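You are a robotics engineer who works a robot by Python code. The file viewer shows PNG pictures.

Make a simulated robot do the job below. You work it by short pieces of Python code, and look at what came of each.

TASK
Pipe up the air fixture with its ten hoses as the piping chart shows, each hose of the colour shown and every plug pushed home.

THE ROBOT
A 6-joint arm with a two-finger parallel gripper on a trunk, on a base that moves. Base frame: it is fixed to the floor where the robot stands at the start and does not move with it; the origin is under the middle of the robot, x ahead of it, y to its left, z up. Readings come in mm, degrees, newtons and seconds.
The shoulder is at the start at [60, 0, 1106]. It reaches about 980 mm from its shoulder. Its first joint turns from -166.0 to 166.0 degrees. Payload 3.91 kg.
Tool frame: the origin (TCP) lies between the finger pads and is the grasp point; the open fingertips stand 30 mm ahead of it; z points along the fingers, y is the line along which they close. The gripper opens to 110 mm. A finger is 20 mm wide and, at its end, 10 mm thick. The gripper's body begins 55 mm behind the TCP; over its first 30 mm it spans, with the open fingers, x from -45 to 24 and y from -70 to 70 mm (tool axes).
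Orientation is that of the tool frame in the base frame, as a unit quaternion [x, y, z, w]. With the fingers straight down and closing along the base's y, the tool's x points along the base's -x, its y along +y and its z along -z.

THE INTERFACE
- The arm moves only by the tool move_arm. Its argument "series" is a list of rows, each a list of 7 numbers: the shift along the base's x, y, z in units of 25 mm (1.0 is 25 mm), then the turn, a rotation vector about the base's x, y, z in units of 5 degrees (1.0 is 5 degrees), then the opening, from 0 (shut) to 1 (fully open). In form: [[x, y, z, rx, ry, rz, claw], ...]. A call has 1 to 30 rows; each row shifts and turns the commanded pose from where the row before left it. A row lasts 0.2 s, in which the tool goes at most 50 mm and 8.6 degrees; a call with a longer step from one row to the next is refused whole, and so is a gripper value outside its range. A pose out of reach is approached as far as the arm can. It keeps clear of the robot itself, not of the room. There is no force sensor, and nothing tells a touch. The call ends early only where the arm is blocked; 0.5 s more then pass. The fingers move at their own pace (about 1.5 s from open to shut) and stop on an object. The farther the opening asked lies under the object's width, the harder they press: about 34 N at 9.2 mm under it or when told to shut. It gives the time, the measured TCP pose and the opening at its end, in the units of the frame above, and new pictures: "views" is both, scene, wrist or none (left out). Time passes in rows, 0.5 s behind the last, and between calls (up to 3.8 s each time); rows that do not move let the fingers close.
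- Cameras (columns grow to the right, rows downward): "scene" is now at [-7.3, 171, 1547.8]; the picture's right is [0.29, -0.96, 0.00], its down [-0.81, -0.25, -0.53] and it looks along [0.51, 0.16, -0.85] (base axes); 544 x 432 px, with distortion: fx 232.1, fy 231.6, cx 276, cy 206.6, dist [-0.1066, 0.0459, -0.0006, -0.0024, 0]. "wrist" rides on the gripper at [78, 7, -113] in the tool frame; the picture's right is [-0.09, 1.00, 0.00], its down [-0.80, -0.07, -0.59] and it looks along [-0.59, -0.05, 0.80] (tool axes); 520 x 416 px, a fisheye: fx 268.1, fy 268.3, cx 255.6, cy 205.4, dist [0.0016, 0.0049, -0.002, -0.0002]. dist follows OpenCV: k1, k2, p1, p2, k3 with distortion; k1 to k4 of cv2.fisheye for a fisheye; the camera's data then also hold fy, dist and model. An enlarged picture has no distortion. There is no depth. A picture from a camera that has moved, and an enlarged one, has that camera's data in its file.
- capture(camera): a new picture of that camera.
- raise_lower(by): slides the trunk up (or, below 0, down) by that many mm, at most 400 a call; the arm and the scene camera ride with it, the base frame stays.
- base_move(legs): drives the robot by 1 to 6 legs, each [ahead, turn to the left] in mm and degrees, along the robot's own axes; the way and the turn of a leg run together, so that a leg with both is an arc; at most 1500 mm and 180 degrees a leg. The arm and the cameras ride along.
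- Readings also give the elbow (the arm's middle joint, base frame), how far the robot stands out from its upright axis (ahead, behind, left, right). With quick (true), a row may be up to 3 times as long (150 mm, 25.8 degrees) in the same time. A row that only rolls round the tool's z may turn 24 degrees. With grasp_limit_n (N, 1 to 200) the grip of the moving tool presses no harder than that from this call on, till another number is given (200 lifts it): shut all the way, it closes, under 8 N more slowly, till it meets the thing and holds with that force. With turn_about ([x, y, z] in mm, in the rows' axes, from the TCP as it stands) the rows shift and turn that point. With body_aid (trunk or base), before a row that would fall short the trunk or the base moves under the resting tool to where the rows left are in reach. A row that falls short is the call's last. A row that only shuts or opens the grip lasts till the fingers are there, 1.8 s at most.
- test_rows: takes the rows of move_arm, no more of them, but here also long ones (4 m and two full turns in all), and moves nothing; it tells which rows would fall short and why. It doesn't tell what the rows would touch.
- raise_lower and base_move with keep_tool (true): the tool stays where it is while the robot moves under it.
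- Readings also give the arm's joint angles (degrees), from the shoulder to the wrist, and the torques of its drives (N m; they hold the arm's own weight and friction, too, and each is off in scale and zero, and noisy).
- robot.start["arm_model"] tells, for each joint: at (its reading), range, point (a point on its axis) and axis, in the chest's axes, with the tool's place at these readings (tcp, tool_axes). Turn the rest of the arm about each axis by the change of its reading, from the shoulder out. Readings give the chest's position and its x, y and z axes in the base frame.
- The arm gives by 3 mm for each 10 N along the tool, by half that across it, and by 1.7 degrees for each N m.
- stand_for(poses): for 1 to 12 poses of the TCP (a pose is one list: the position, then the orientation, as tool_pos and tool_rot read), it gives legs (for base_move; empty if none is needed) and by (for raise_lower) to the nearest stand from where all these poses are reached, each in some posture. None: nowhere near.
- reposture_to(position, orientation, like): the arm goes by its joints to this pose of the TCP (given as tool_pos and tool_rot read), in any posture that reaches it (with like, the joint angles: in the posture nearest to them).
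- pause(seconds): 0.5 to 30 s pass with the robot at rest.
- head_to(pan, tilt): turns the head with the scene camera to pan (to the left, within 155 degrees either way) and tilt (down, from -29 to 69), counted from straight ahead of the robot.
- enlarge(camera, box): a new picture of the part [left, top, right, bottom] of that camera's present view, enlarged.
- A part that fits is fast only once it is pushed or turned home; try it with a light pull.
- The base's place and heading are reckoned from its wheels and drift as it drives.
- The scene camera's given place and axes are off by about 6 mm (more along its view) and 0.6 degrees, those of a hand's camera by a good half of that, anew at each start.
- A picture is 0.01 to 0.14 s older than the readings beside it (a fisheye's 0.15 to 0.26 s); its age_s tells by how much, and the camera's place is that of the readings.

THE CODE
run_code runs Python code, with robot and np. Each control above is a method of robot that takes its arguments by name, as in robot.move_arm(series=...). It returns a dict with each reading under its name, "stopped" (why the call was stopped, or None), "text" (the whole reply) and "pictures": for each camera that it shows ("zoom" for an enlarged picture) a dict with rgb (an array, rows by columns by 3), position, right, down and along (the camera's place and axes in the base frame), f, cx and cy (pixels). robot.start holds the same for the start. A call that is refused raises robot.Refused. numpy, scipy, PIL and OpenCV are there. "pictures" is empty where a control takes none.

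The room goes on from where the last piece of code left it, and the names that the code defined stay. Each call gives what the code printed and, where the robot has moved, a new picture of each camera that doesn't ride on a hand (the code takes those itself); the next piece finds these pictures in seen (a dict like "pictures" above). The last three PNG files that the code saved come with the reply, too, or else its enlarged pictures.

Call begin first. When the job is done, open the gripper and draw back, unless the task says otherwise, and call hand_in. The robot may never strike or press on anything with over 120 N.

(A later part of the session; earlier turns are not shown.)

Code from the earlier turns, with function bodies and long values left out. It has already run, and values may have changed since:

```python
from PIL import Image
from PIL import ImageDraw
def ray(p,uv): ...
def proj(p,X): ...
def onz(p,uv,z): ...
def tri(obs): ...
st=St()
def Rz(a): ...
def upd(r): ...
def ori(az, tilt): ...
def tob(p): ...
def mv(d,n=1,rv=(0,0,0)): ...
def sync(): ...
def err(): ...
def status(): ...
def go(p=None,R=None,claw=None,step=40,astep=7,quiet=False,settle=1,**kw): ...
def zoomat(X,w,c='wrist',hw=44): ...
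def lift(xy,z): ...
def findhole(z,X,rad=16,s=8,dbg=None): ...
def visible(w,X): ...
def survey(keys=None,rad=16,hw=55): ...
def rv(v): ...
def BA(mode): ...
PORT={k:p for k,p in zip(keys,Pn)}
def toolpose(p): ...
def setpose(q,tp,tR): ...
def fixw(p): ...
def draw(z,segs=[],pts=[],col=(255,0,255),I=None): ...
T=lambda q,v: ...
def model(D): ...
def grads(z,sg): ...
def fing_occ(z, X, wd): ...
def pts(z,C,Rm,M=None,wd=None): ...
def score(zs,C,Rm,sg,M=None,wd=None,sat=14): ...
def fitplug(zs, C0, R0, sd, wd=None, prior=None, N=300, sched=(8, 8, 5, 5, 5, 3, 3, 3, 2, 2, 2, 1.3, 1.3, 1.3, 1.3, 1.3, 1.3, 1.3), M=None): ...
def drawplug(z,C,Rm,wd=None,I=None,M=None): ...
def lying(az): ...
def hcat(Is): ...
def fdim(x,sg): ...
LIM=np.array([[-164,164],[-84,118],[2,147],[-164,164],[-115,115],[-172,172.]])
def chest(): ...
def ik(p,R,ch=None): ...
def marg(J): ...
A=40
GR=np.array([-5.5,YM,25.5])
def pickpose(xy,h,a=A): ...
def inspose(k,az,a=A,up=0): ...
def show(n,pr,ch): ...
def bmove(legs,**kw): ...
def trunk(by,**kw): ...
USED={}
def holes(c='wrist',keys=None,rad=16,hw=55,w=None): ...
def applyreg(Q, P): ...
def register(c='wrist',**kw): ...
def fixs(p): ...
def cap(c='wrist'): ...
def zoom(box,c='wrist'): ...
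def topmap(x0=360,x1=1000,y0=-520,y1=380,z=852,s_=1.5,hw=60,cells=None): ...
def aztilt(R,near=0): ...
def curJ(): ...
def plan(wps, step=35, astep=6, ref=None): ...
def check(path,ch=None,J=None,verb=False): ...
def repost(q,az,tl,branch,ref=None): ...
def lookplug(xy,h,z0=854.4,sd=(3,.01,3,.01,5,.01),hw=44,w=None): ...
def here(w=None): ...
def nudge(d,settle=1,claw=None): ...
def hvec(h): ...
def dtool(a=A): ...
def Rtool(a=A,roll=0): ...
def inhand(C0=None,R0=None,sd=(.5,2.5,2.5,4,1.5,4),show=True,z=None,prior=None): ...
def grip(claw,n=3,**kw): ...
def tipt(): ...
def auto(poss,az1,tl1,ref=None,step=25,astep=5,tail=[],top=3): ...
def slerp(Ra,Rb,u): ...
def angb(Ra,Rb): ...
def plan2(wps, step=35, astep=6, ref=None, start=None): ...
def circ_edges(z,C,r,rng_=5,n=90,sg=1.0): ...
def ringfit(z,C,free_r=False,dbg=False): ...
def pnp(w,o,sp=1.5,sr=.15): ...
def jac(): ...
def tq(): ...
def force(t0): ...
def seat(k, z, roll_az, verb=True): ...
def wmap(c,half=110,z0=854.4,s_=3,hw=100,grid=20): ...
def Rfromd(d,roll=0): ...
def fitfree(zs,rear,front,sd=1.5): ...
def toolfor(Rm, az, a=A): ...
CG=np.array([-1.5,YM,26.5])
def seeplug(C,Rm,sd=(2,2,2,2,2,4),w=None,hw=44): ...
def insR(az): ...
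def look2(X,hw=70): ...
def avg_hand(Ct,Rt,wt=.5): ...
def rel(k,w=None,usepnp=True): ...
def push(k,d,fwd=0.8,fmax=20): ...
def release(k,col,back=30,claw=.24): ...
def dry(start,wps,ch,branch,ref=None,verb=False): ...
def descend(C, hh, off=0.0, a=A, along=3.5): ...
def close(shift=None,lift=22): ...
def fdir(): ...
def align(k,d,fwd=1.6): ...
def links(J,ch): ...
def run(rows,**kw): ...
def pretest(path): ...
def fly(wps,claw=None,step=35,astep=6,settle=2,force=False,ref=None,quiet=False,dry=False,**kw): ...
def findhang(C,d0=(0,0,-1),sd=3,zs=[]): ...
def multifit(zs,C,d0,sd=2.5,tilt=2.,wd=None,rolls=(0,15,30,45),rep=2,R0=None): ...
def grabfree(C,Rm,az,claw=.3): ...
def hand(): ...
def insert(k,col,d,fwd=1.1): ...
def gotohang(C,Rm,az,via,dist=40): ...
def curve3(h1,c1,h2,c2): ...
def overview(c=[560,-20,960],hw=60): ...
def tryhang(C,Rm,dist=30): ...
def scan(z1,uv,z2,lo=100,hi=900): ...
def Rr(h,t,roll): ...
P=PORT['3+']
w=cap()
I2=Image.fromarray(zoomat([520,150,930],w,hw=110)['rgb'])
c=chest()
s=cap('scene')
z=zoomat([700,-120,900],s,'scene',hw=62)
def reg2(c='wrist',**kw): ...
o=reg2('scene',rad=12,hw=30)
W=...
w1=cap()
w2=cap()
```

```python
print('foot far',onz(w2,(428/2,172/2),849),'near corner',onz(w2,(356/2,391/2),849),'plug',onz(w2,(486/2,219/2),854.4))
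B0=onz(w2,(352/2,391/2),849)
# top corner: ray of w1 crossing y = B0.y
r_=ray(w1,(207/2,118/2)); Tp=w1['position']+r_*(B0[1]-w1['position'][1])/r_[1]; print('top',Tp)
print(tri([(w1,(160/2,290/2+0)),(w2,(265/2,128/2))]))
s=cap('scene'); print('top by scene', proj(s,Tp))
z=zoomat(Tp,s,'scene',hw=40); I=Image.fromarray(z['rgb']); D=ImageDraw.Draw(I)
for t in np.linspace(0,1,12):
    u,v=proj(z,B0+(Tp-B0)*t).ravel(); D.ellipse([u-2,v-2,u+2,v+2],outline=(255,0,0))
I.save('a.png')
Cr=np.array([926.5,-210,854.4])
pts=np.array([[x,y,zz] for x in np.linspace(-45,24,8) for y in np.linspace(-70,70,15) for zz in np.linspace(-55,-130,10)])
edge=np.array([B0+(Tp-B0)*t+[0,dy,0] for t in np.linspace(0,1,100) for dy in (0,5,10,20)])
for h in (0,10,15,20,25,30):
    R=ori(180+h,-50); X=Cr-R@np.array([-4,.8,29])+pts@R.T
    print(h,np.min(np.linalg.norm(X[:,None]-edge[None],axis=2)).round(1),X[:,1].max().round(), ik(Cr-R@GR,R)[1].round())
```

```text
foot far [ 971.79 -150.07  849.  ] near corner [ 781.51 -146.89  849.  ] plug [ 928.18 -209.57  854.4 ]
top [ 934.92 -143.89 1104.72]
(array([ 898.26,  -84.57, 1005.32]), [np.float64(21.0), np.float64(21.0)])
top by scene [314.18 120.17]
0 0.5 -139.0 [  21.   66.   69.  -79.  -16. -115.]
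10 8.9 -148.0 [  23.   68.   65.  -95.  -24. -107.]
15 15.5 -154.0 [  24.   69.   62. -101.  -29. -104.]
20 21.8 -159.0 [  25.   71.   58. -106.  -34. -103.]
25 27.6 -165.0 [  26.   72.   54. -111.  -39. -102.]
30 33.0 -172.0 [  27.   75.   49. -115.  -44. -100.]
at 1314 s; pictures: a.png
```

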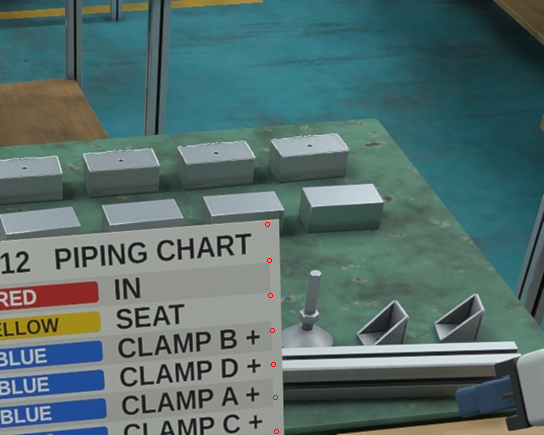

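```python
Rp=ori(202,-50)
fly([([880,-245,960],Rp),([922,-215,900],Rp)],ref=GR,claw=.36,step=20,settle=3)
C,hh,I,z=lookplug([927.5,-210],0)
hcat([I,Image.fromarray(cap()['rgb']),Image.fromarray(zoomat([850,-170,930],cap('scene'),'scene',hw=35)['rgb'])]).save('a.png')
```

```text
t 1317.0 pos [ 905.01 -220.32  919.2 ] e [-1.82 -0.16 -1.4 ] ea [-0.09 -0.13  0.18] w 39.7 J [26.0, 66.5, 0.0, 59.5, -110.7, -37.0, -99.7] 
Traceback (most recent call last):
  File "code185", line 3, in <module>
    C,hh,I,z=lookplug([927.5,-210],0)
             ~~~~~~~~^^^^^^^^^^^^^^^^
  File "code27", line 14, in lookplug
    C,Rm,s,mu=fitplug([z],C0,lying(h),sd,wd=st.r['width'])
              ~~~~~~~^^^^^^^^^^^^^^^^^^^^^^^^^^^^^^^^^^^^^
  File "code20", line 66, in fitplug
    s=score(zs,*mk(x),sg,M,wd)
  File "code20", line 52, in score
    uv,tt,vis=pts(z,C,Rm,M,wd if 'tp' in z else None); G=grads(z,sg); uv=uv.astype(np.float32)
              ~~~^^^^^^^^^^^^^^^^^^^^^^^^^^^^^^^^^^^^
TypeError: 'numpy.ndarray' object is not callable
at 1317 s; pictures: scene, 2353_zoom.png
```

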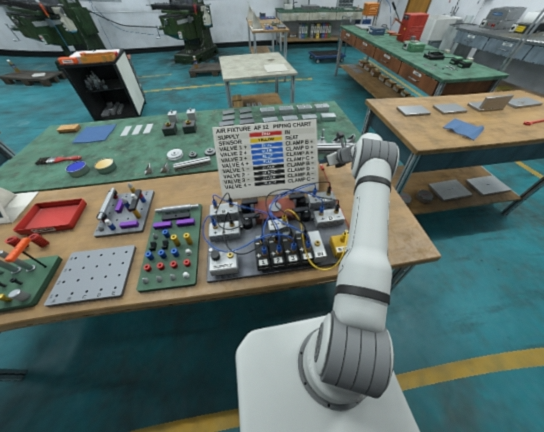

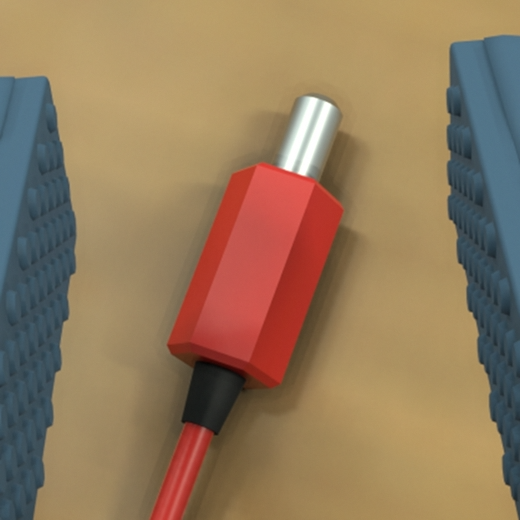

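```python
import linecache, ast
defs={}
for i in range(0,200):
    src=''.join(linecache.getlines('code%d'%i))
    if not src: continue
    try: t=ast.parse(src)
    except Exception: continue
    for n in t.body:
        if isinstance(n,ast.FunctionDef): defs[n.name]=(i,ast.get_source_segment(src,n))
bad=[k for k in defs if not callable(globals().get(k))]
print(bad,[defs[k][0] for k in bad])
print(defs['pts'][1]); exec(defs['pts'][1],globals())
```

```text
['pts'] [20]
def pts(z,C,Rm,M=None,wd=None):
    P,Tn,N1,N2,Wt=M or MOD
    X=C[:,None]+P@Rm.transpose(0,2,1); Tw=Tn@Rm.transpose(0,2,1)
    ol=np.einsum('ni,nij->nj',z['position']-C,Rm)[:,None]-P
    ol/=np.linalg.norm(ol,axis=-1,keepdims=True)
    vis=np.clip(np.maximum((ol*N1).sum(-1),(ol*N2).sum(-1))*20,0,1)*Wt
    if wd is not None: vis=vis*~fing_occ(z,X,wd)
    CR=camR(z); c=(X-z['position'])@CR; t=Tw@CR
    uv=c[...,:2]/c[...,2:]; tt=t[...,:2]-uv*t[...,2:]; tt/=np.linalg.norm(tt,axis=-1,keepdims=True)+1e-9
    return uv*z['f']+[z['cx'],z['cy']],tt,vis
at 1317 s; pictures: none, as the robot has not moved
```

```python
C,hh,I,z=lookplug([927.5,-210],0)
aim=C-6*hvec(hh)-2*hvec(22+90)
w=cap(); d=aim+[0,0,18]-here(w); nudge(d,settle=2)
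w=cap(); C,hh,I,z=lookplug(C,hh,w=w); d=aim+[0,0,18]-here(w); print(d)
I2=Image.fromarray(zoomat([850,-170,920],cap('scene'),'scene',hw=30)['rgb'])
hcat([I,Image.fromarray(w['rgb']),I2]).save('a.png')
```

```text
flat fit [ 925.52 -209.94  854.39] -1.3 0.56 free fit [ 925.59 -209.9   854.12] [ 1.   -0.02 -0.01] 0.56 [ 0.04 -0.27  0.06  0.41  0.16  0.24]
flat fit [ 924.62 -209.26  854.48] -1.2 0.54 free fit [ 924.43 -209.31  855.04] [ 1.   -0.02 -0.01] 0.55 [-0.06  0.56 -0.19  0.32  0.03  0.26]
[ 0.94 -1.08 -1.8 ]
at 1318 s; pictures: scene, a.png
```

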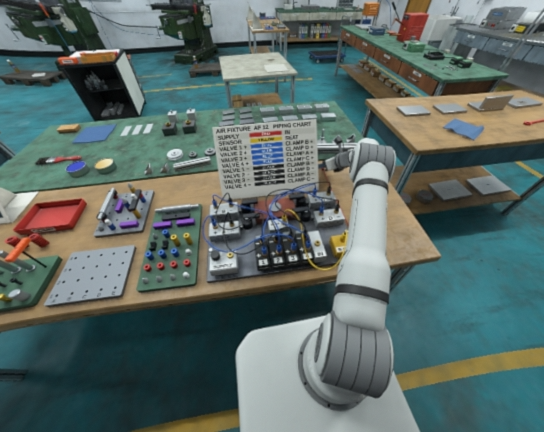

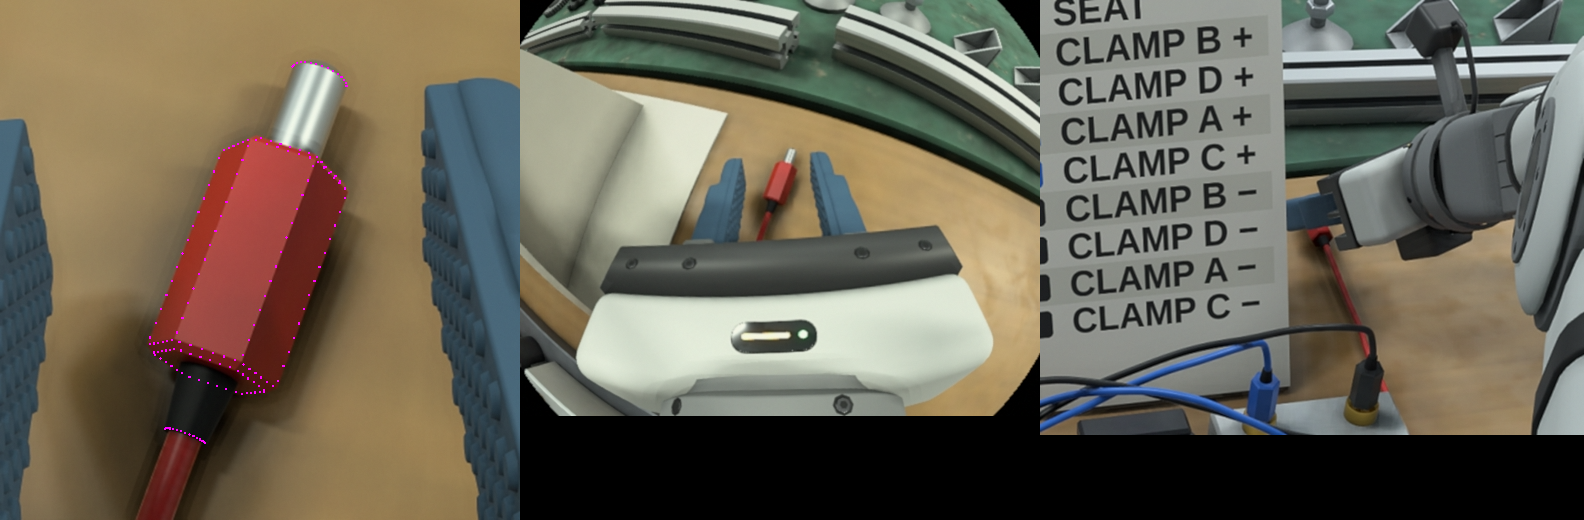

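```python
nudge([0.5,-0.5,859.5-here(w)[2]],settle=2); w=cap(); print(here(w))
if here(w)[2]>858.2: nudge([0,0,857.3-here(w)[2]],settle=2); w=cap(); print(here(w))
I1=Image.fromarray(zoomat(C,w)['rgb'])
for i in range(9): nudge([1.0,-5,0],settle=0)
nudge([0,0,0],settle=2)
w=cap(); print(here(w)); I2=Image.fromarray(zoomat(here(w),w)['rgb'])
hcat([I1,I2,Image.fromarray(w['rgb'])]).save('a.png')
```

```text
[ 921.55 -210.99  858.41]
[ 921.65 -210.81  856.65]
[ 930.55 -257.08  859.55]
at 1326 s; pictures: scene, a.png
```

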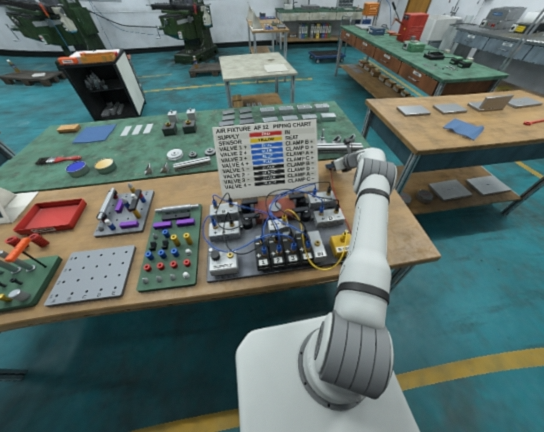

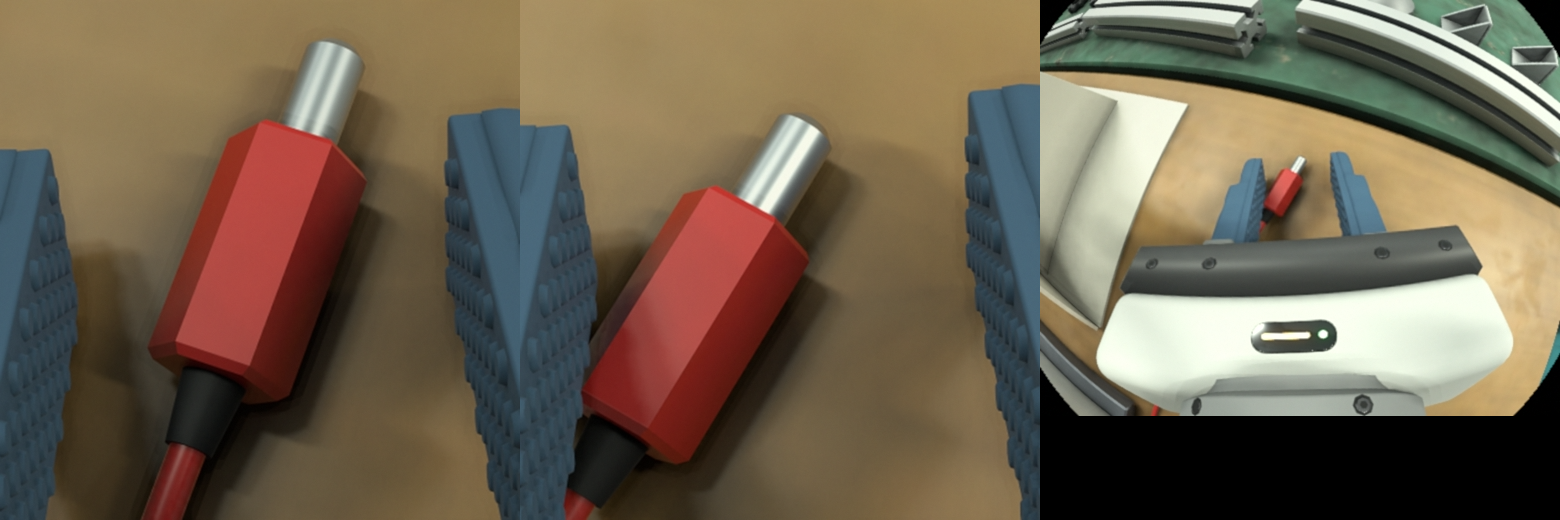

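```python
nudge([0,5,0],settle=1); nudge([0,0,25],settle=2)
C,hh,I,z=lookplug([927,-248],-13,sd=(4,.01,4,.01,7,.01))
Q=C-42*hvec(hh); print(Q)
fly([(np.r_[Q[:2]-4*hvec(112)[:2],880],Rp)],ref=GR,settle=2,quiet=True)
w=cap(); nudge([0,0,858.5-here(w)[2]],settle=2); w=cap(); print(here(w))
if here(w)[2]>856.8: nudge([0,0,856-here(w)[2]],settle=2); w=cap(); print(here(w))
I1=Image.fromarray(w['rgb'])
for i in range(7): nudge([0,-5,-.3],settle=0)
nudge([0,0,0],settle=2)
w=cap(); print(here(w))
hcat([I,I1,Image.fromarray(w['rgb'])]).save('a.png')
```

```text
flat fit [ 922.57 -248.66  853.79] -11.5 0.52 free fit [ 922.82 -248.57  852.87] [ 0.98 -0.2  -0.  ] 0.53 [ 0.14 -0.92  0.23  0.18 -0.08 -0.14]
[ 881.41 -240.27  853.79]
[ 881.29 -242.78  857.07]
[ 881.52 -242.29  855.21]
[ 883.01 -276.75  855.29]
at 1335 s; pictures: scene, a.png
```

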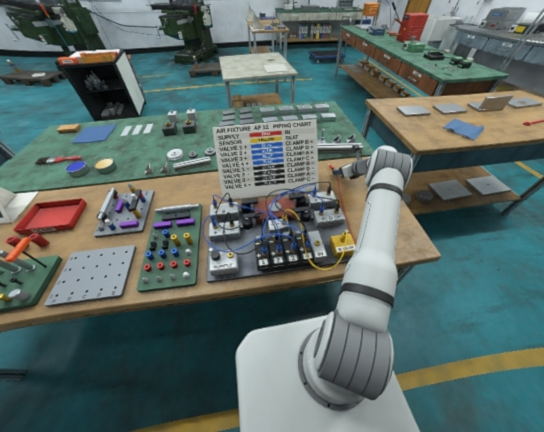

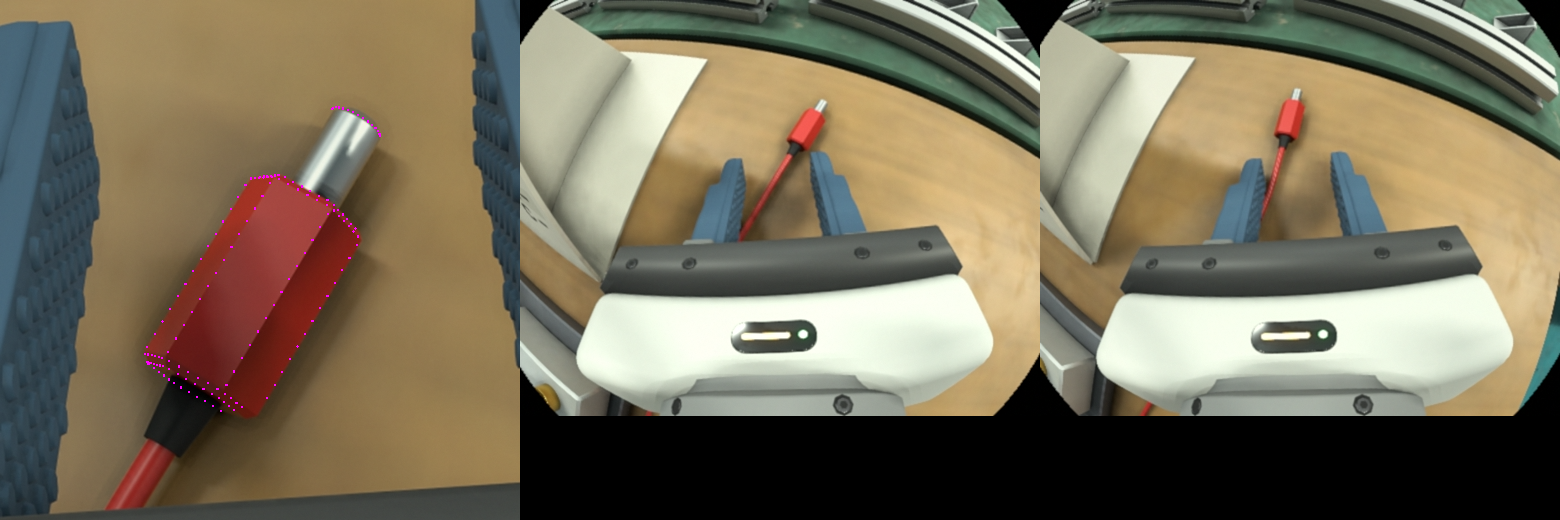

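```python
C0=onz(w,(1290-1040,121),854.4); print(C0)
nudge([0,6,0],settle=1); nudge([0,0,35],settle=1)
fly([(np.r_[C0[:2],900],187,-50)],ref=GR,claw=.24,settle=3)
C,hh,I,z=lookplug(C0,7,sd=(3,.01,3,.01,7,.01))
hcat([I,Image.fromarray(cap()['rgb'])]).save('a.png')
```

```text
[ 922.49 -257.48  854.4 ]
t 1338.2 pos [ 904.29 -256.89  921.1 ] e [-2.21  1.65  0.5 ] ea [ 0.01  0.09 -0.1 ] w 26.6 J [26.1, 64.6, 0.0, 63.4, -104.8, -25.1, -95.9] 
flat fit [ 922.66 -258.65  854.55] 4.5 0.55 free fit [ 922.52 -258.61  854.95] [ 1.    0.08 -0.02] 0.56 [ 0.05  0.4  -0.13  0.52 -0.    0.11]
at 1338 s; pictures: scene, a.png
```

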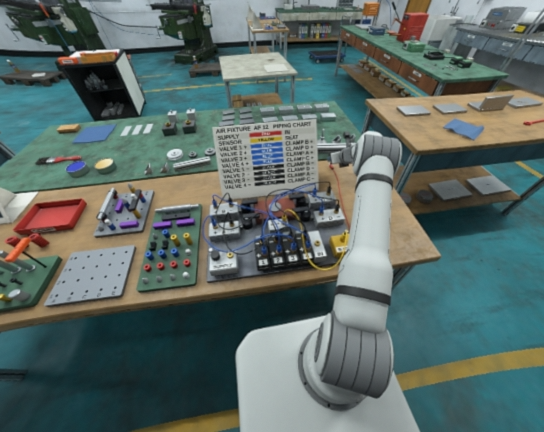

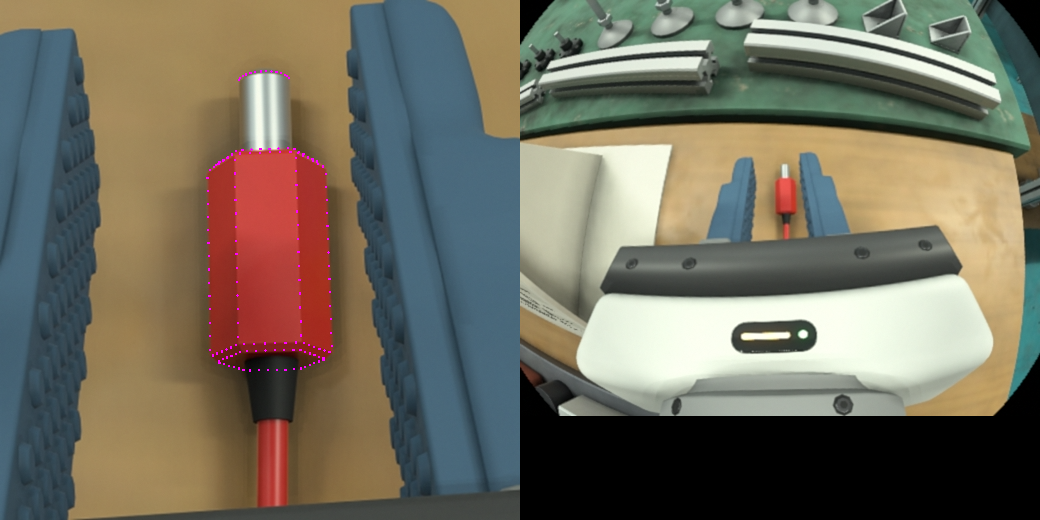

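```python
I0=descend(C,hh)
I=close(); hcat([I0,I,Image.fromarray(cap()['rgb'])]).save('a.png')
```

```text
flat fit [ 924.06 -257.71  854.46] 4.5 0.5 free fit [ 923.6  -257.79  855.94] [ 1.    0.08 -0.01] 0.51 [-0.05  1.47 -0.46  0.66  0.08  0.18]
corr [ 3.82 -0.56 -2.99]
flat fit [ 924.34 -257.36  854.33] 4.5 0.5 free fit [ 924.37 -257.34  854.09] [ 1.    0.08 -0.01] 0.51 [ 0.02 -0.25  0.03  0.53  0.05  0.24]
corr [-0.2  -0.18 -5.04]
z 856.5804415493332 F [-0.62 -0.09  0.34]
z 856.1279224751117 F [-2.13  0.86  2.09]
flat fit [ 923.82 -257.05  854.39] 4.6 0.52 free fit [ 923.9  -257.03  854.11] [ 1.    0.08 -0.  ] 0.52 [ 0.02 -0.28  0.08  0.23 -0.02  0.19]
in tool [-5.42  0.69 28.32]
in hand [-5.32  0.47 29.69] along/below 3.3 2.6 a 40.1 side 0.1 roll -2.8 s 0.52 w 14.4
at 1344 s; pictures: scene, a.png
```

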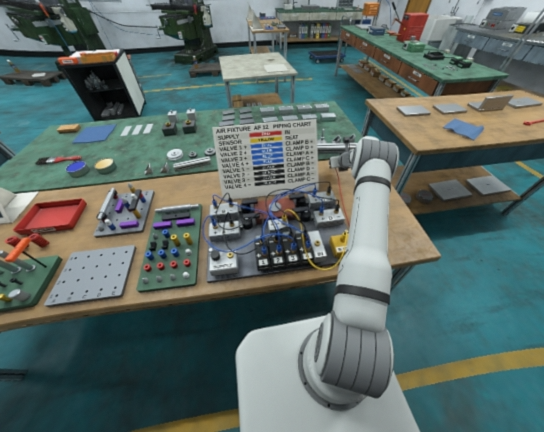

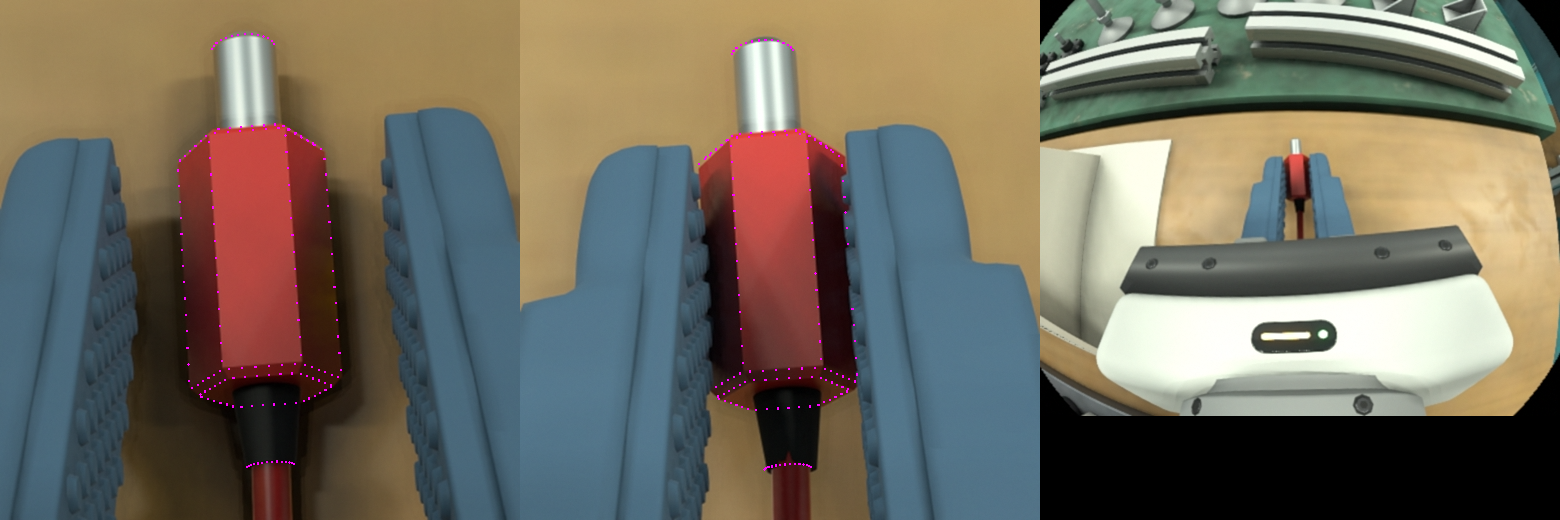

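```python
W=[([900,-270,1000],Rz(8)@st.cR),([800,-275,1140],195,-50),([650,-270,1250],197,-54),([500,-255,1300],198,-56)]
print(fly(W+[([470,-250,1420],198,-60)],ref=st.Ct,dry=1))
fly(W[:2],ref=st.Ct,step=16,settle=3)
s=cap('scene'); I1=Image.fromarray(zoomat([520,-220,900],s,'scene',hw=55)['rgb'])
fly(W[2:3],ref=st.Ct,step=14,settle=3)
s=cap('scene'); I2=Image.fromarray(zoomat([520,-220,900],s,'scene',hw=55)['rgb'])
hcat([I1,I2]).save('a.png')
```

```text
(9, 5, array([  66.,   -6.,   98., -120.,  -83.,  -88.])) every row is in reach
(9, 5, array([  66.,   -6.,   98., -120.,  -83.,  -88.]))
t 1348.9 pos [ 781.35 -279.62 1163.2 ] e [ 0.14 -0.07  0.04] ea [-0.24  0.13 -0.1 ] w 14.4 J [34.6, 34.8, 0.0, 80.6, -122.6, -42.8, -85.3] 
t 1352.4 pos [ 628.03 -274.32 1271.5 ] e [-1.85  1.34 -0.26] ea [-0.21 -0.19 -0.15] w 14.4 J [45.5, 13.5, 0.0, 98.1, -119.5, -54.9, -92.9]
at 1352 s; pictures: scene, a.png
```

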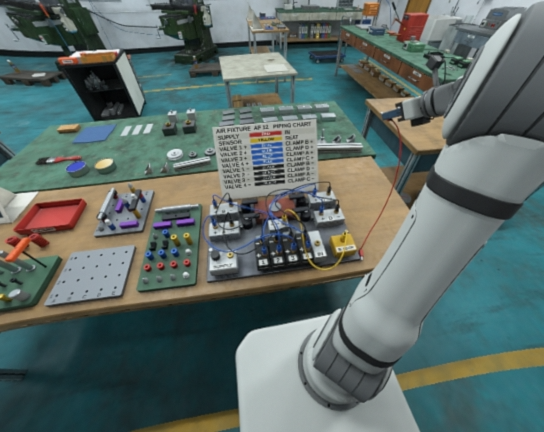

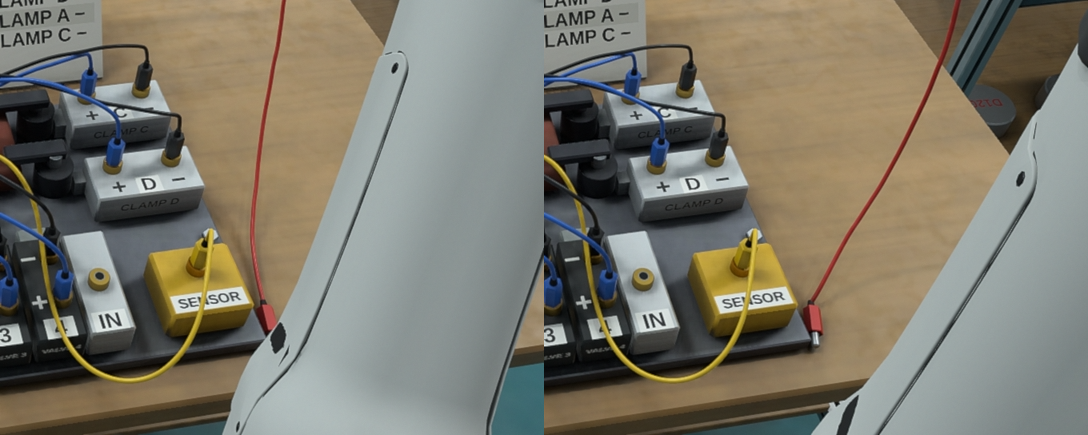

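```python
fly([([510,-250,1295],198,-56)],ref=st.Ct,step=12,settle=3)
fly([([470,-245,1400],198,-60)],ref=st.Ct,step=7,settle=3)
s=cap('scene'); I1=Image.fromarray(zoomat([450,-240,950],s,'scene',hw=55)['rgb'])
fly([([470,-245,1480],198,-62)],ref=st.Ct,step=15,settle=3)
upd(robot.pause(seconds=3))
c=chest(); bmove([[-122-c[0],0]])
upd(robot.pause(seconds=4))
s=cap('scene'); I2=Image.fromarray(zoomat([300,-240,1000],s,'scene',hw=80)['rgb'])
hcat([I1,I2]).save('a.png')
```

```text
t 1355.7 pos [ 487.07 -255.82 1316.7 ] e [-2.21  0.42  0.69] ea [-0.09  0.15  0.13] w 14.4 J [59.0, -1.9, 0.0, 110.6, -120.3, -68.7, -98.8] 
t 1359.8 pos [ 447.54 -250.79 1419.7 ] e [-0.39  0.89  0.25] ea [ 0.01 -0.03 -0.03] w 14.4 J [65.3, -6.8, 0.0, 101.5, -119.6, -81.2, -90.4] 
t 1362.0 pos [ 447.5  -251.91 1502.9 ] e [ 0.2  -0.03  4.26] ea [ 0.1  -0.1   0.07] w 14.4 J [65.9, -5.4, 0.0, 88.3, -118.6, -87.4, -80.4] 
chest [-127.58   18.84 1112.8     0.7 ]
t 1367.5 pos [ 257.05 -253.75 1501.7 ] e [0. 0. 0.] ea [0. 0. 0.] w 14.4 J [65.9, -5.4, 0.0, 88.3, -118.6, -87.3, -80.5]
at 1372 s; pictures: scene, a.png
```

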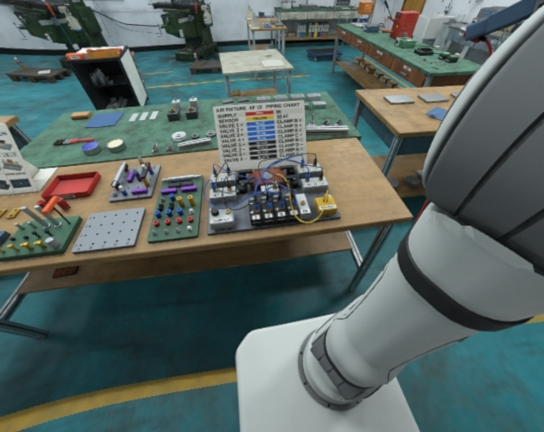

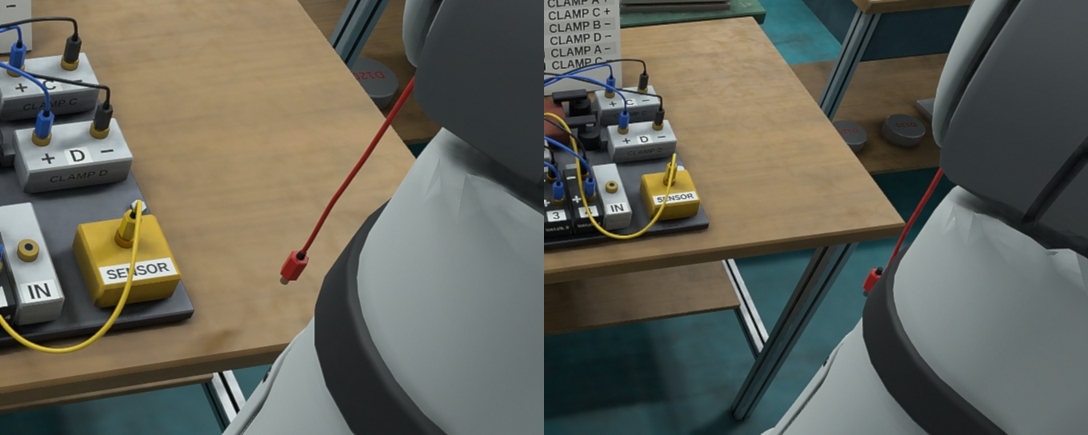

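```python
o=reg2('scene',rad=14,hw=30); print(o.keys(),chest())
P=PORT['IN']
W=[([290,-225,1450],Rr(20,58,-135)),([295,-200,1400],Rr(24,52,-90)),([300,-170,1340],Rr(28,46,-45)),([300,-140,1270],insR(30)),([305,-110,1060],insR(30))]
fly(W+[([420,-65,1010],insR(22)),(P+[0,0,45],insR(18)),(P+[0,0,14],insR(18))],ref=st.Ct,dry=2)
```

```text
reg n 3 shift [0.5  0.98] ang -0.15 res 0.0
dict_keys(['IN', 'SUP']) [-127.75   16.41 1112.8     0.85]
[ 259. -253. 1498.] [  65.   -6.   89. -119.  -87.  -75.]
[ 261. -250. 1494.] [  65.   -6.   89. -120.  -86.  -70.]
[ 262. -248. 1490.] [  64.   -6.   90. -120.  -86.  -64.]
[ 264. -246. 1486.] [  64.   -6.   91. -121.  -86.  -59.]
[ 265. -243. 1482.] [  63.   -6.   91. -121.  -85.  -53.]
[ 267. -241. 1478.] [  63.   -6.   92. -122.  -85.  -48.]
[ 268. -238. 1473.] [  62.   -7.   92. -122.  -85.  -42.]
[ 270. -236. 1469.] [  62.   -7.   93. -123.  -84.  -37.]
[ 270. -233. 1463.] [  61.   -7.   94. -124.  -84.  -32.]
[ 271. -231. 1457.] [  61.   -7.   94. -124.  -83.  -26.]
[ 272. -228. 1451.] [  60.   -7.   95. -125.  -83.  -21.]
[ 273. -225. 1444.] [  59.   -7.   96. -126.  -83.  -16.]
[ 274. -222. 1438.] [  59.   -7.   97. -127.  -82.  -11.]
[ 275. -220. 1432.] [  58.   -8.   97. -127.  -82.   -5.]
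[ 275. -217. 1425.] [  58.   -8.   98. -128.  -82.   -0.]
[ 276. -214. 1419.] [  57.   -7.   99. -128.  -82.    5.]
[ 277. -211. 1411.] [  57.   -8.  100. -129.  -81.   10.]
[ 277. -207. 1404.] [  56.   -8.  101. -130.  -80.   15.]
[ 278. -203. 1396.] [  55.   -8.  102. -131.  -79.   21.]
[ 279. -200. 1388.] [  55.   -9.  103. -131.  -79.   26.]
[ 279. -196. 1381.] [  54.   -9.  104. -132.  -78.   31.]
[ 280. -192. 1373.] [  53.   -9.  105. -132.  -78.   36.]
[ 280. -188. 1366.] [  53.   -9.  106. -133.  -77.   42.]
[ 281. -185. 1358.] [  52.   -9.  107. -133.  -77.   47.]
[ 281. -181. 1349.] [  51.   -9.  108. -134.  -75.   52.]
[ 281. -177. 1341.] [  51.  -10.  109. -135.  -74.   58.]
[ 280. -172. 1332.] [  50.  -10.  111. -135.  -73.   63.]
[ 280. -168. 1324.] [  49.  -10.  112. -136.  -72.   68.]
[ 280. -164. 1315.] [  48.  -10.  113. -136.  -71.   74.]
[ 280. -160. 1306.] [  48.  -10.  114. -137.  -70.   79.]
[ 280. -156. 1298.] [  47.  -10.  116. -137.  -69.   85.]
[ 280. -152. 1289.] [  46.  -10.  117. -138.  -68.   90.]
[ 281. -148. 1259.] [  45.  -10.  121. -136.  -64.   87.]
[ 282. -143. 1229.] [  45.   -9.  125. -135.  -60.   84.]
[ 282. -139. 1199.] [  44.   -7.  128. -132.  -56.   80.]
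[ 283. -135. 1169.] [  44.   -5.  132. -129.  -52.   75.]
[ 284. -131. 1139.] [  43.   -3.  135. -125.  -49.   70.]
[ 284. -126. 1109.] [  42.    0.  137. -121.  -45.   64.]
[ 285. -122. 1079.] [  42.    4.  140. -115.  -42.   57.]
[ 313. -110. 1067.] [  36.    6.  139. -109.  -38.   57.]
[ 342.  -98. 1054.] [  32.   10.  137. -102.  -33.   55.]
[ 370.  -86. 1042.] [ 27.  13. 135. -96. -30.  54.]
[ 399.  -74. 1029.] [ 23.  17. 133. -89. -27.  52.]
[ 417.  -67. 1011.] [ 21.  20. 131. -81. -25.  47.]
[435. -60. 993.] [ 19.  24. 129. -73. -24.  42.]
[453. -53. 975.] [ 16.  27. 127. -66. -23.  37.]
[453. -53. 944.] [ 16.  32. 127. -57. -25.  27.]
(5, 9, array([ 16.,  32., 127., -57., -25.,  27.])) every row is in reach
at 1377 s; pictures: scene, 2457_zoom.png, 2458_zoom.png
```

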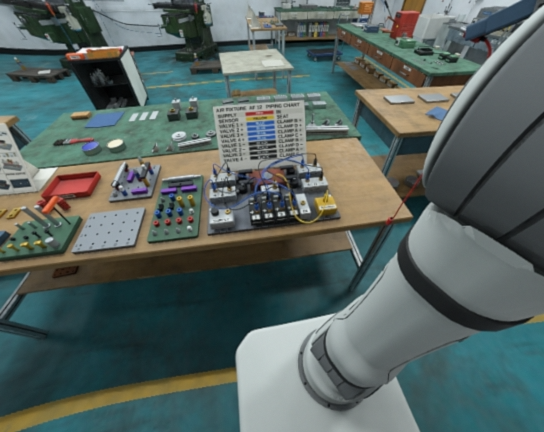

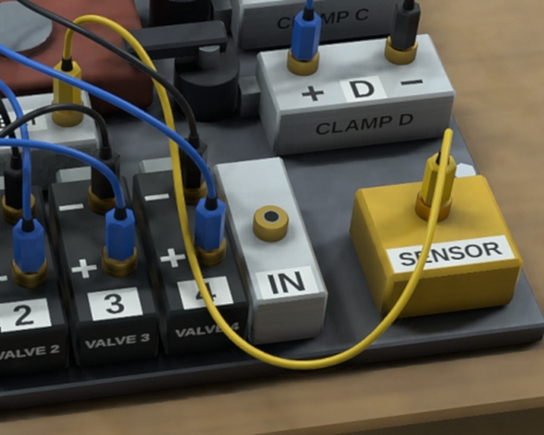

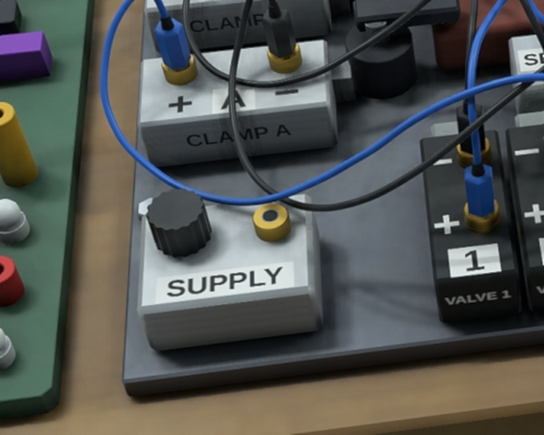

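```python
fly(W[:4],ref=st.Ct,step=22,astep=5,settle=3)
upd(robot.pause(seconds=2))
fly(W[4:],ref=st.Ct,step=22,settle=3)
I1=look2([330,-100,900])
Ri=insR(18)
fly([([420,-68,990],insR(22)),(P+[-1,0,19],Ri)],ref=tipt(),step=18,settle=3)
st.off=np.zeros(3)
d,I,z=rel('IN')
hcat([I1,I,Image.fromarray(cap()['rgb'])]).save('a.png')
```

```text
t 1389.4 pos [ 280.73 -150.64 1289.1 ] e [ 0.61  1.33 -0.18] ea [-0.16  0.05 -0.18] w 14.4 J [46.0, -10.6, 0.0, 116.7, -138.1, -68.0, 90.6] 
t 1394.8 pos [ 286.03 -124.77 1080.2 ] e [ 0.91 -2.81  0.92] ea [-0.22  0.15 -0.06] w 14.4 J [41.7, 3.6, 0.0, 139.4, -115.6, -42.1, 57.3] 
t 1398.6 pos [454.59 -49.91 974.4 ] e [ 2.55  2.95 -1.02] ea [-0.12 -0.06  0.12] w 14.4 J [16.1, 27.6, 0.0, 127.3, -65.1, -22.8, 36.4] 
ring [-0.25  1.95 17.28] n 90 off [1.16 1.06 1.43]
at 1400 s; pictures: scene
```

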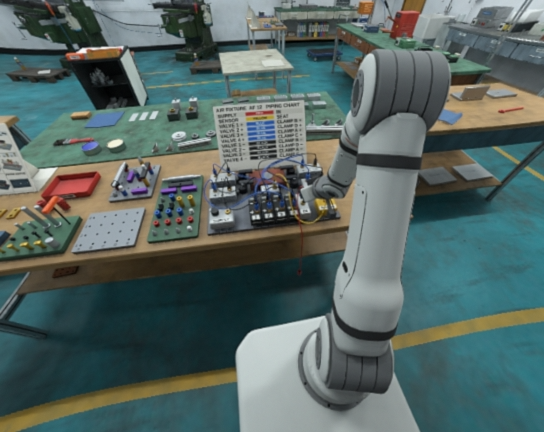

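```python
d,I,z=rel('IN')
hcat([I,Image.fromarray(cap()['rgb']),Image.fromarray(zoomat([450,-40,900],cap('scene'),'scene',hw=45)['rgb'])]).save('a.png')
```

```text
ring [-0.32  1.94 17.42] n 90 off [1.23 1.08 1.3 ]
at 1402 s; pictures: a.png
```

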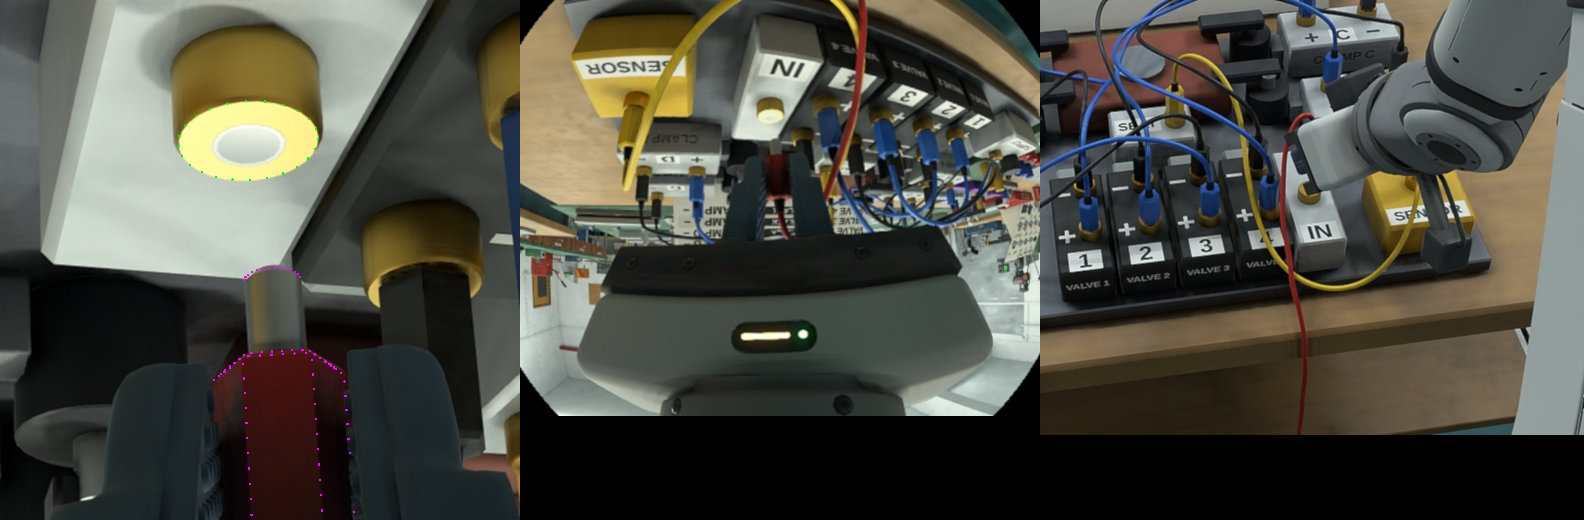

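```python
I=insert('IN','red',d,fwd=1.3); I.save('a.png')
```

```text
ring [ 1.7  -0.79  6.32] n 90 off [1.   0.73 0.62]
0 cmd z -1.9 meas [ 1.52 -0.53 -1.62] F [ 0.37 -0.21 -0.79]
1 cmd z -4.9 meas [ 1.   -0.3  -1.74] F [1.99 0.34 3.4 ]
2 cmd z -7.9 meas [ 1.3   0.2  -1.79] F [4.92 2.05 6.71]
3 cmd z -10.9 meas [ 1.9  -0.44 -6.24] F [2.72 0.98 4.04]
4 cmd z -13.9 meas [ 2.24 -0.73 -9.41] F [4.13 2.1  5.98]
5 cmd z -16.9 meas [  1.79   0.94 -10.75] F [ 1.88  0.48 11.86]
6 cmd z -19.9 meas [  2.46   0.38 -14.4 ] F [ 1.85  1.69 11.25]
7 cmd z -22.9 meas [  2.51   0.35 -14.4 ] F [ 2.69  3.25 15.06]
8 cmd z -25.9 meas [  2.22   0.28 -13.88] F [ 1.32  1.56 21.94]
in-hole forward offset 2.12 depth -14.1
at 1414 s; pictures: scene, a.png
```

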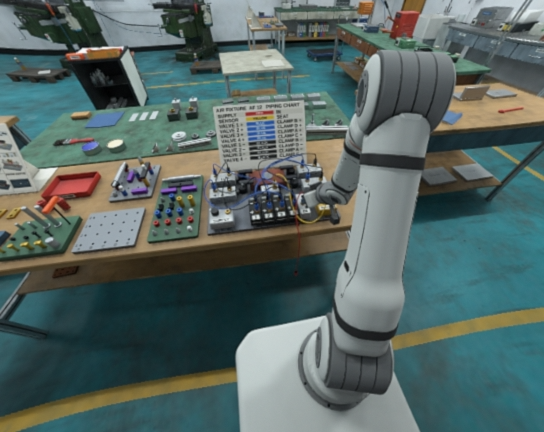

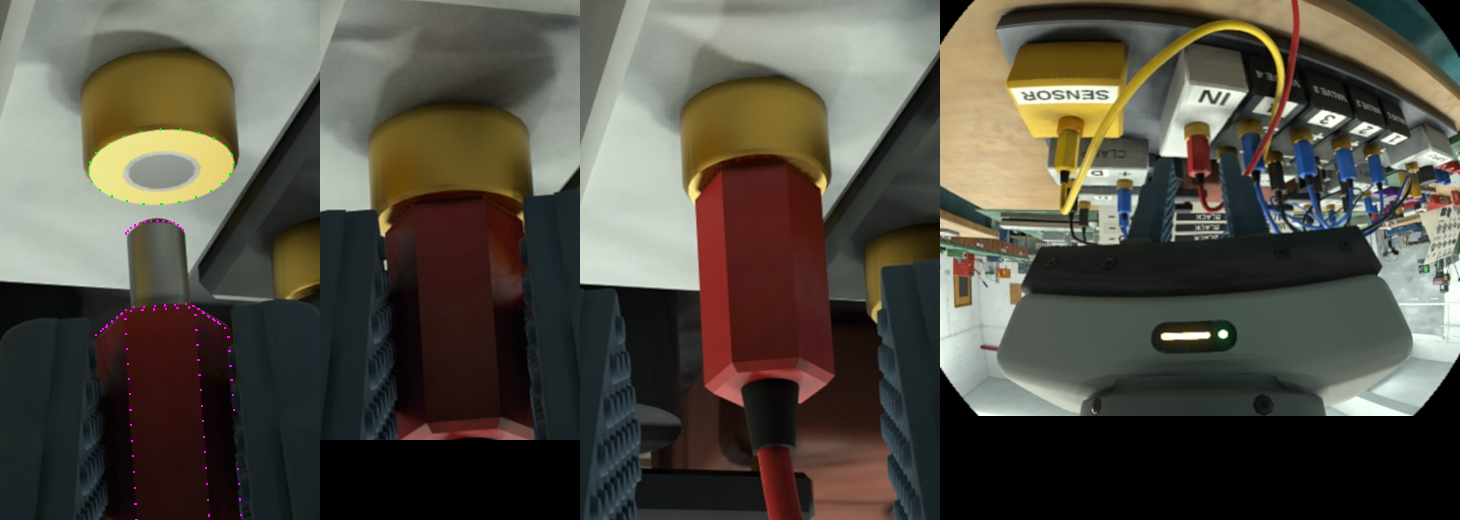

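```python
applyreg([P+st.off],[P])
go(st.cp-fdir()*45+[0,0,35],settle=1)
fly([([350,-140,1060],25,40),([360,-230,1220],20,35)],ref=CG)
s=cap('scene'); zs=zoomat([358,-30,560],s,'scene',hw=30)
I0=Image.fromarray(zoomat([430,0,820],s,'scene',hw=60)['rgb'])
hcat([I0,Image.fromarray(zs['rgb'])]).save('a.png')
```

```text
reg n 1 shift [1.   0.73] ang 0.0 res 0.0
t 1414.6 pos [ 393.52  -74.46 1000.  ] e [ 0.21 -2.07 -0.6 ] ea [-0.18 -0.17 -0.03] w 26.4 J [22.2, 19.9, 0.0, 135.2, -71.6, -25.3, 37.6] 
t 1417.0 pos [ 344.3  -236.15 1239.8 ] e [-0.57  0.31 -1.05] ea [ 0.28  0.29 -0.15] w 26.4 J [44.9, 3.7, 0.0, 107.9, -142.4, -57.9, 98.5] 
at 1417 s; pictures: scene, a.png
```

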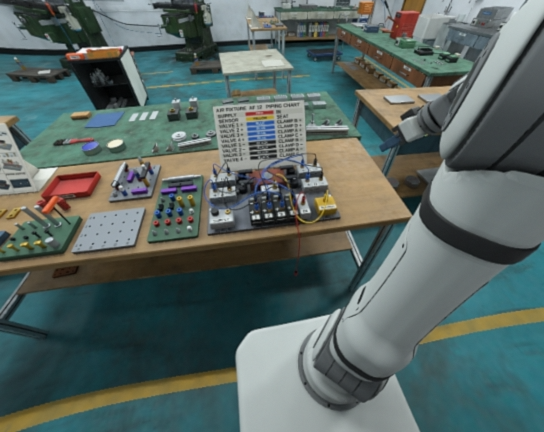

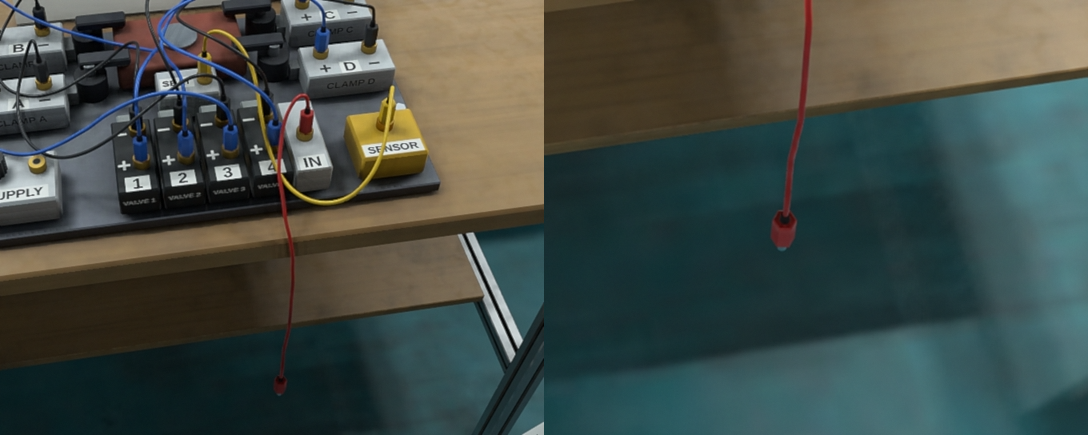

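```python
r_=ray(zs,(783-544,231)); X=zs['position']+r_*(360-zs['position'][0])/r_[0]; print(X,LIM)
Rm=Rfromd(np.array([0,0,-1.]),0)
for ch in ([-128,16,680,0],[-128,16,620,0],[-128,250,700,0],[-128,250,620,0]):
    ch=np.array(ch,float); print('chest',ch)
    for az in (-15,0,15,30):
        Rg=toolfor(Rm,az,A)
        out=[]
        for q in (X+Rg@dtool(130)*45,np.r_[310,X[1]+60,800],PORT['SUP']+[0,0,40]):
            sol=ik(q-Rg@CG,Rg,ch); out.append('%s m%d/%d'%(sol[0].round(0),marg(sol[0]),marg(sol[1])))
        print(az,*out)
```

```text
[360.   -12.85 539.32] [[-164.  164.]
 [ -15.  118.]
 [   2.  147.]
 [-164.  164.]
 [-115.  115.]
 [-172.  172.]]
chest [-128.   16.  680.    0.]
-15 [  -5.   11.  155. -151.   27.  170.] m-7/-7 [-17. -23. 132. -32.  39.  51.] m-7/-7 [-34.  11.  75. -31.  68.  54.] m26/15
0 [   7.   11.  156.  169.   26. -176.] m-8/-8 [ -8. -25. 133.  -9.  32.  14.] m-9/-9 [-30.   8.  80. -22.  59.  36.] m22/6
15 [  18.   12.  153.  132.   29. -163.] m-5/-5 [  2. -24. 133.  20.  34. -30.] m-9/-9 [-25.   6.  82.  -8.  53.  13.] m20/-7
30 [  26.   15.  147.  101.   33. -152.] m0/0 [ 10. -21. 131.  37.  44. -61.] m-6/-6 [-20.   6.  82.   8.  53. -12.] m20/-8
chest [-128.   16.  620.    0.]
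-15 [  -5.   -1.  152. -126.   16.  142.] m-5/-5 [-17. -24. 124. -27.  48.  44.] m-9/-9 [-34.  14.  62. -30.  77.  48.] m28/13
0 [   7.   -2.  153.  157.   12. -163.] m-6/-6 [ -8. -26. 125.  -7.  42.  11.] m-11/-11 [-30.  10.  67. -20.  68.  32.] m24/4
15 [  18.    0.  151.  105.   22. -133.] m-3/-3 [  2. -25. 125.  16.  43. -25.] m-10/-10 [-25.   8.  70.  -7.  63.  11.] m22/-8
30 [  26.    5.  145.   82.   33. -129.] m1/1 [ 10. -23. 123.  32.  52. -54.] m-7/-7 [-20.   8.  70.   7.  63. -11.] m22/-8
chest [-128.  250.  700.    0.]
-15 [  42.   21.  142.  139.   26. -163.] m4/4 [ 35. -15. 130.  27.  30. -39.] m0/0 [ -5.  -1.  93. -16.  51.  26.] m14/0
0 [  49.   23.  137.  107.   30. -150.] m9/9 [ 42. -12. 127.  41.  41. -68.] m3/3 [ 1. -2. 94.  1. 48. -1.] m13/-15
15 [  53.   27.  130.   82.   37. -142.] m17/17 [ 46.  -7. 123.  45.  52. -86.] m7/7 [  6.  -1.  92.  17.  51. -28.] m14/1
30 [  54.   31.  121.   65.   45. -139.] m25/25 [ 48.  -2. 118.  45.  63. -99.] m12/12 [ 11.   2.  89.  29.  60. -49.] m17/13
chest [-128.  250.  620.    0.]
-15 [  42.    8.  140.  107.   18. -129.] m6/6 [ 35. -18. 119.  19.  42. -31.] m-2/-2 [ -5.   1.  78. -14.  63.  22.] m16/-1
0 [  49.   12.  135.   82.   29. -122.] m11/11 [ 42. -15. 117.  33.  51. -57.] m0/0 [ 1.  0. 79.  1. 61. -1.] m15/-15
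15 [  53.   16.  128.   67.   40. -123.] m18/18 [ 46. -10. 113.  40.  62. -76.] m4/4 [  6.   1.  78.  15.  64. -23.] m16/0
30 [  54.   21.  119.   56.   51. -126.] m27/27 [ 48.  -5. 108.  41.  73. -89.] m10/10 [ 11.   5.  74.  26.  71. -43.] m19/10
at 1417 s; pictures: none, as the robot has not moved
```

```python
fly([([400,-250,1330],10,40)],ref=GR)
repost([400,-250,1330],10,40,0)
c=chest()
bmove([[-40-c[0],0],[0,90-c[3]],[300-c[1],0],[0,-90],[-85,0]])
upd(robot.head_to(pan=-20,tilt=50))
o=reg2('scene',rad=25,hw=30); print(o.keys(),chest())
s=cap('scene'); zs=zoomat(X,s,'scene',hw=30)
z=zoomat([540,100,910],s,'scene',hw=50)
I=Image.fromarray(z['rgb']); D=ImageDraw.Draw(I)
for k,P in PORT.items():
    u,v=proj(z,P).ravel(); D.ellipse([u-2,v-2,u+2,v+2],outline=(255,0,0) if k not in USED else (0,255,0))
hcat([I,Image.fromarray(zs['rgb'])]).save('a.png')
```

```text
t 1418.3 pos [ 378.44 -255.38 1348.8 ] e [-1.42 -0.92  2.8 ] ea [0.31 0.2  0.07] w 26.4 J [43.7, 3.5, 0.0, 93.1, -144.4, -62.1, 116.1] 
want [ 44.   3.  94.  36.  61. -64.]
t 1424.0 pos [ 379.52 -253.67 1345.5 ] e [-0.34  0.8  -0.5 ] ea [ 0.06 -0.15 -0.26] w 26.4 J [43.6, 3.4, 0.0, 93.6, 35.7, 61.2, -64.1] 
chest [-117.11  303.56 1112.7    -0.54]
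t 1436.5 pos [ 385.17   20.87 1346.  ] e [0. 0. 0.] ea [0. 0. 0.] w 26.4 J [43.5, 3.4, 0.0, 93.6, 35.8, 61.2, -64.0] 
reg n 1 shift [-0.66 -7.92] ang 0.0 res 0.0
dict_keys(['SUP']) [-116.55  311.5  1112.7    -0.54]
at 1438 s; pictures: scene, a.png
```

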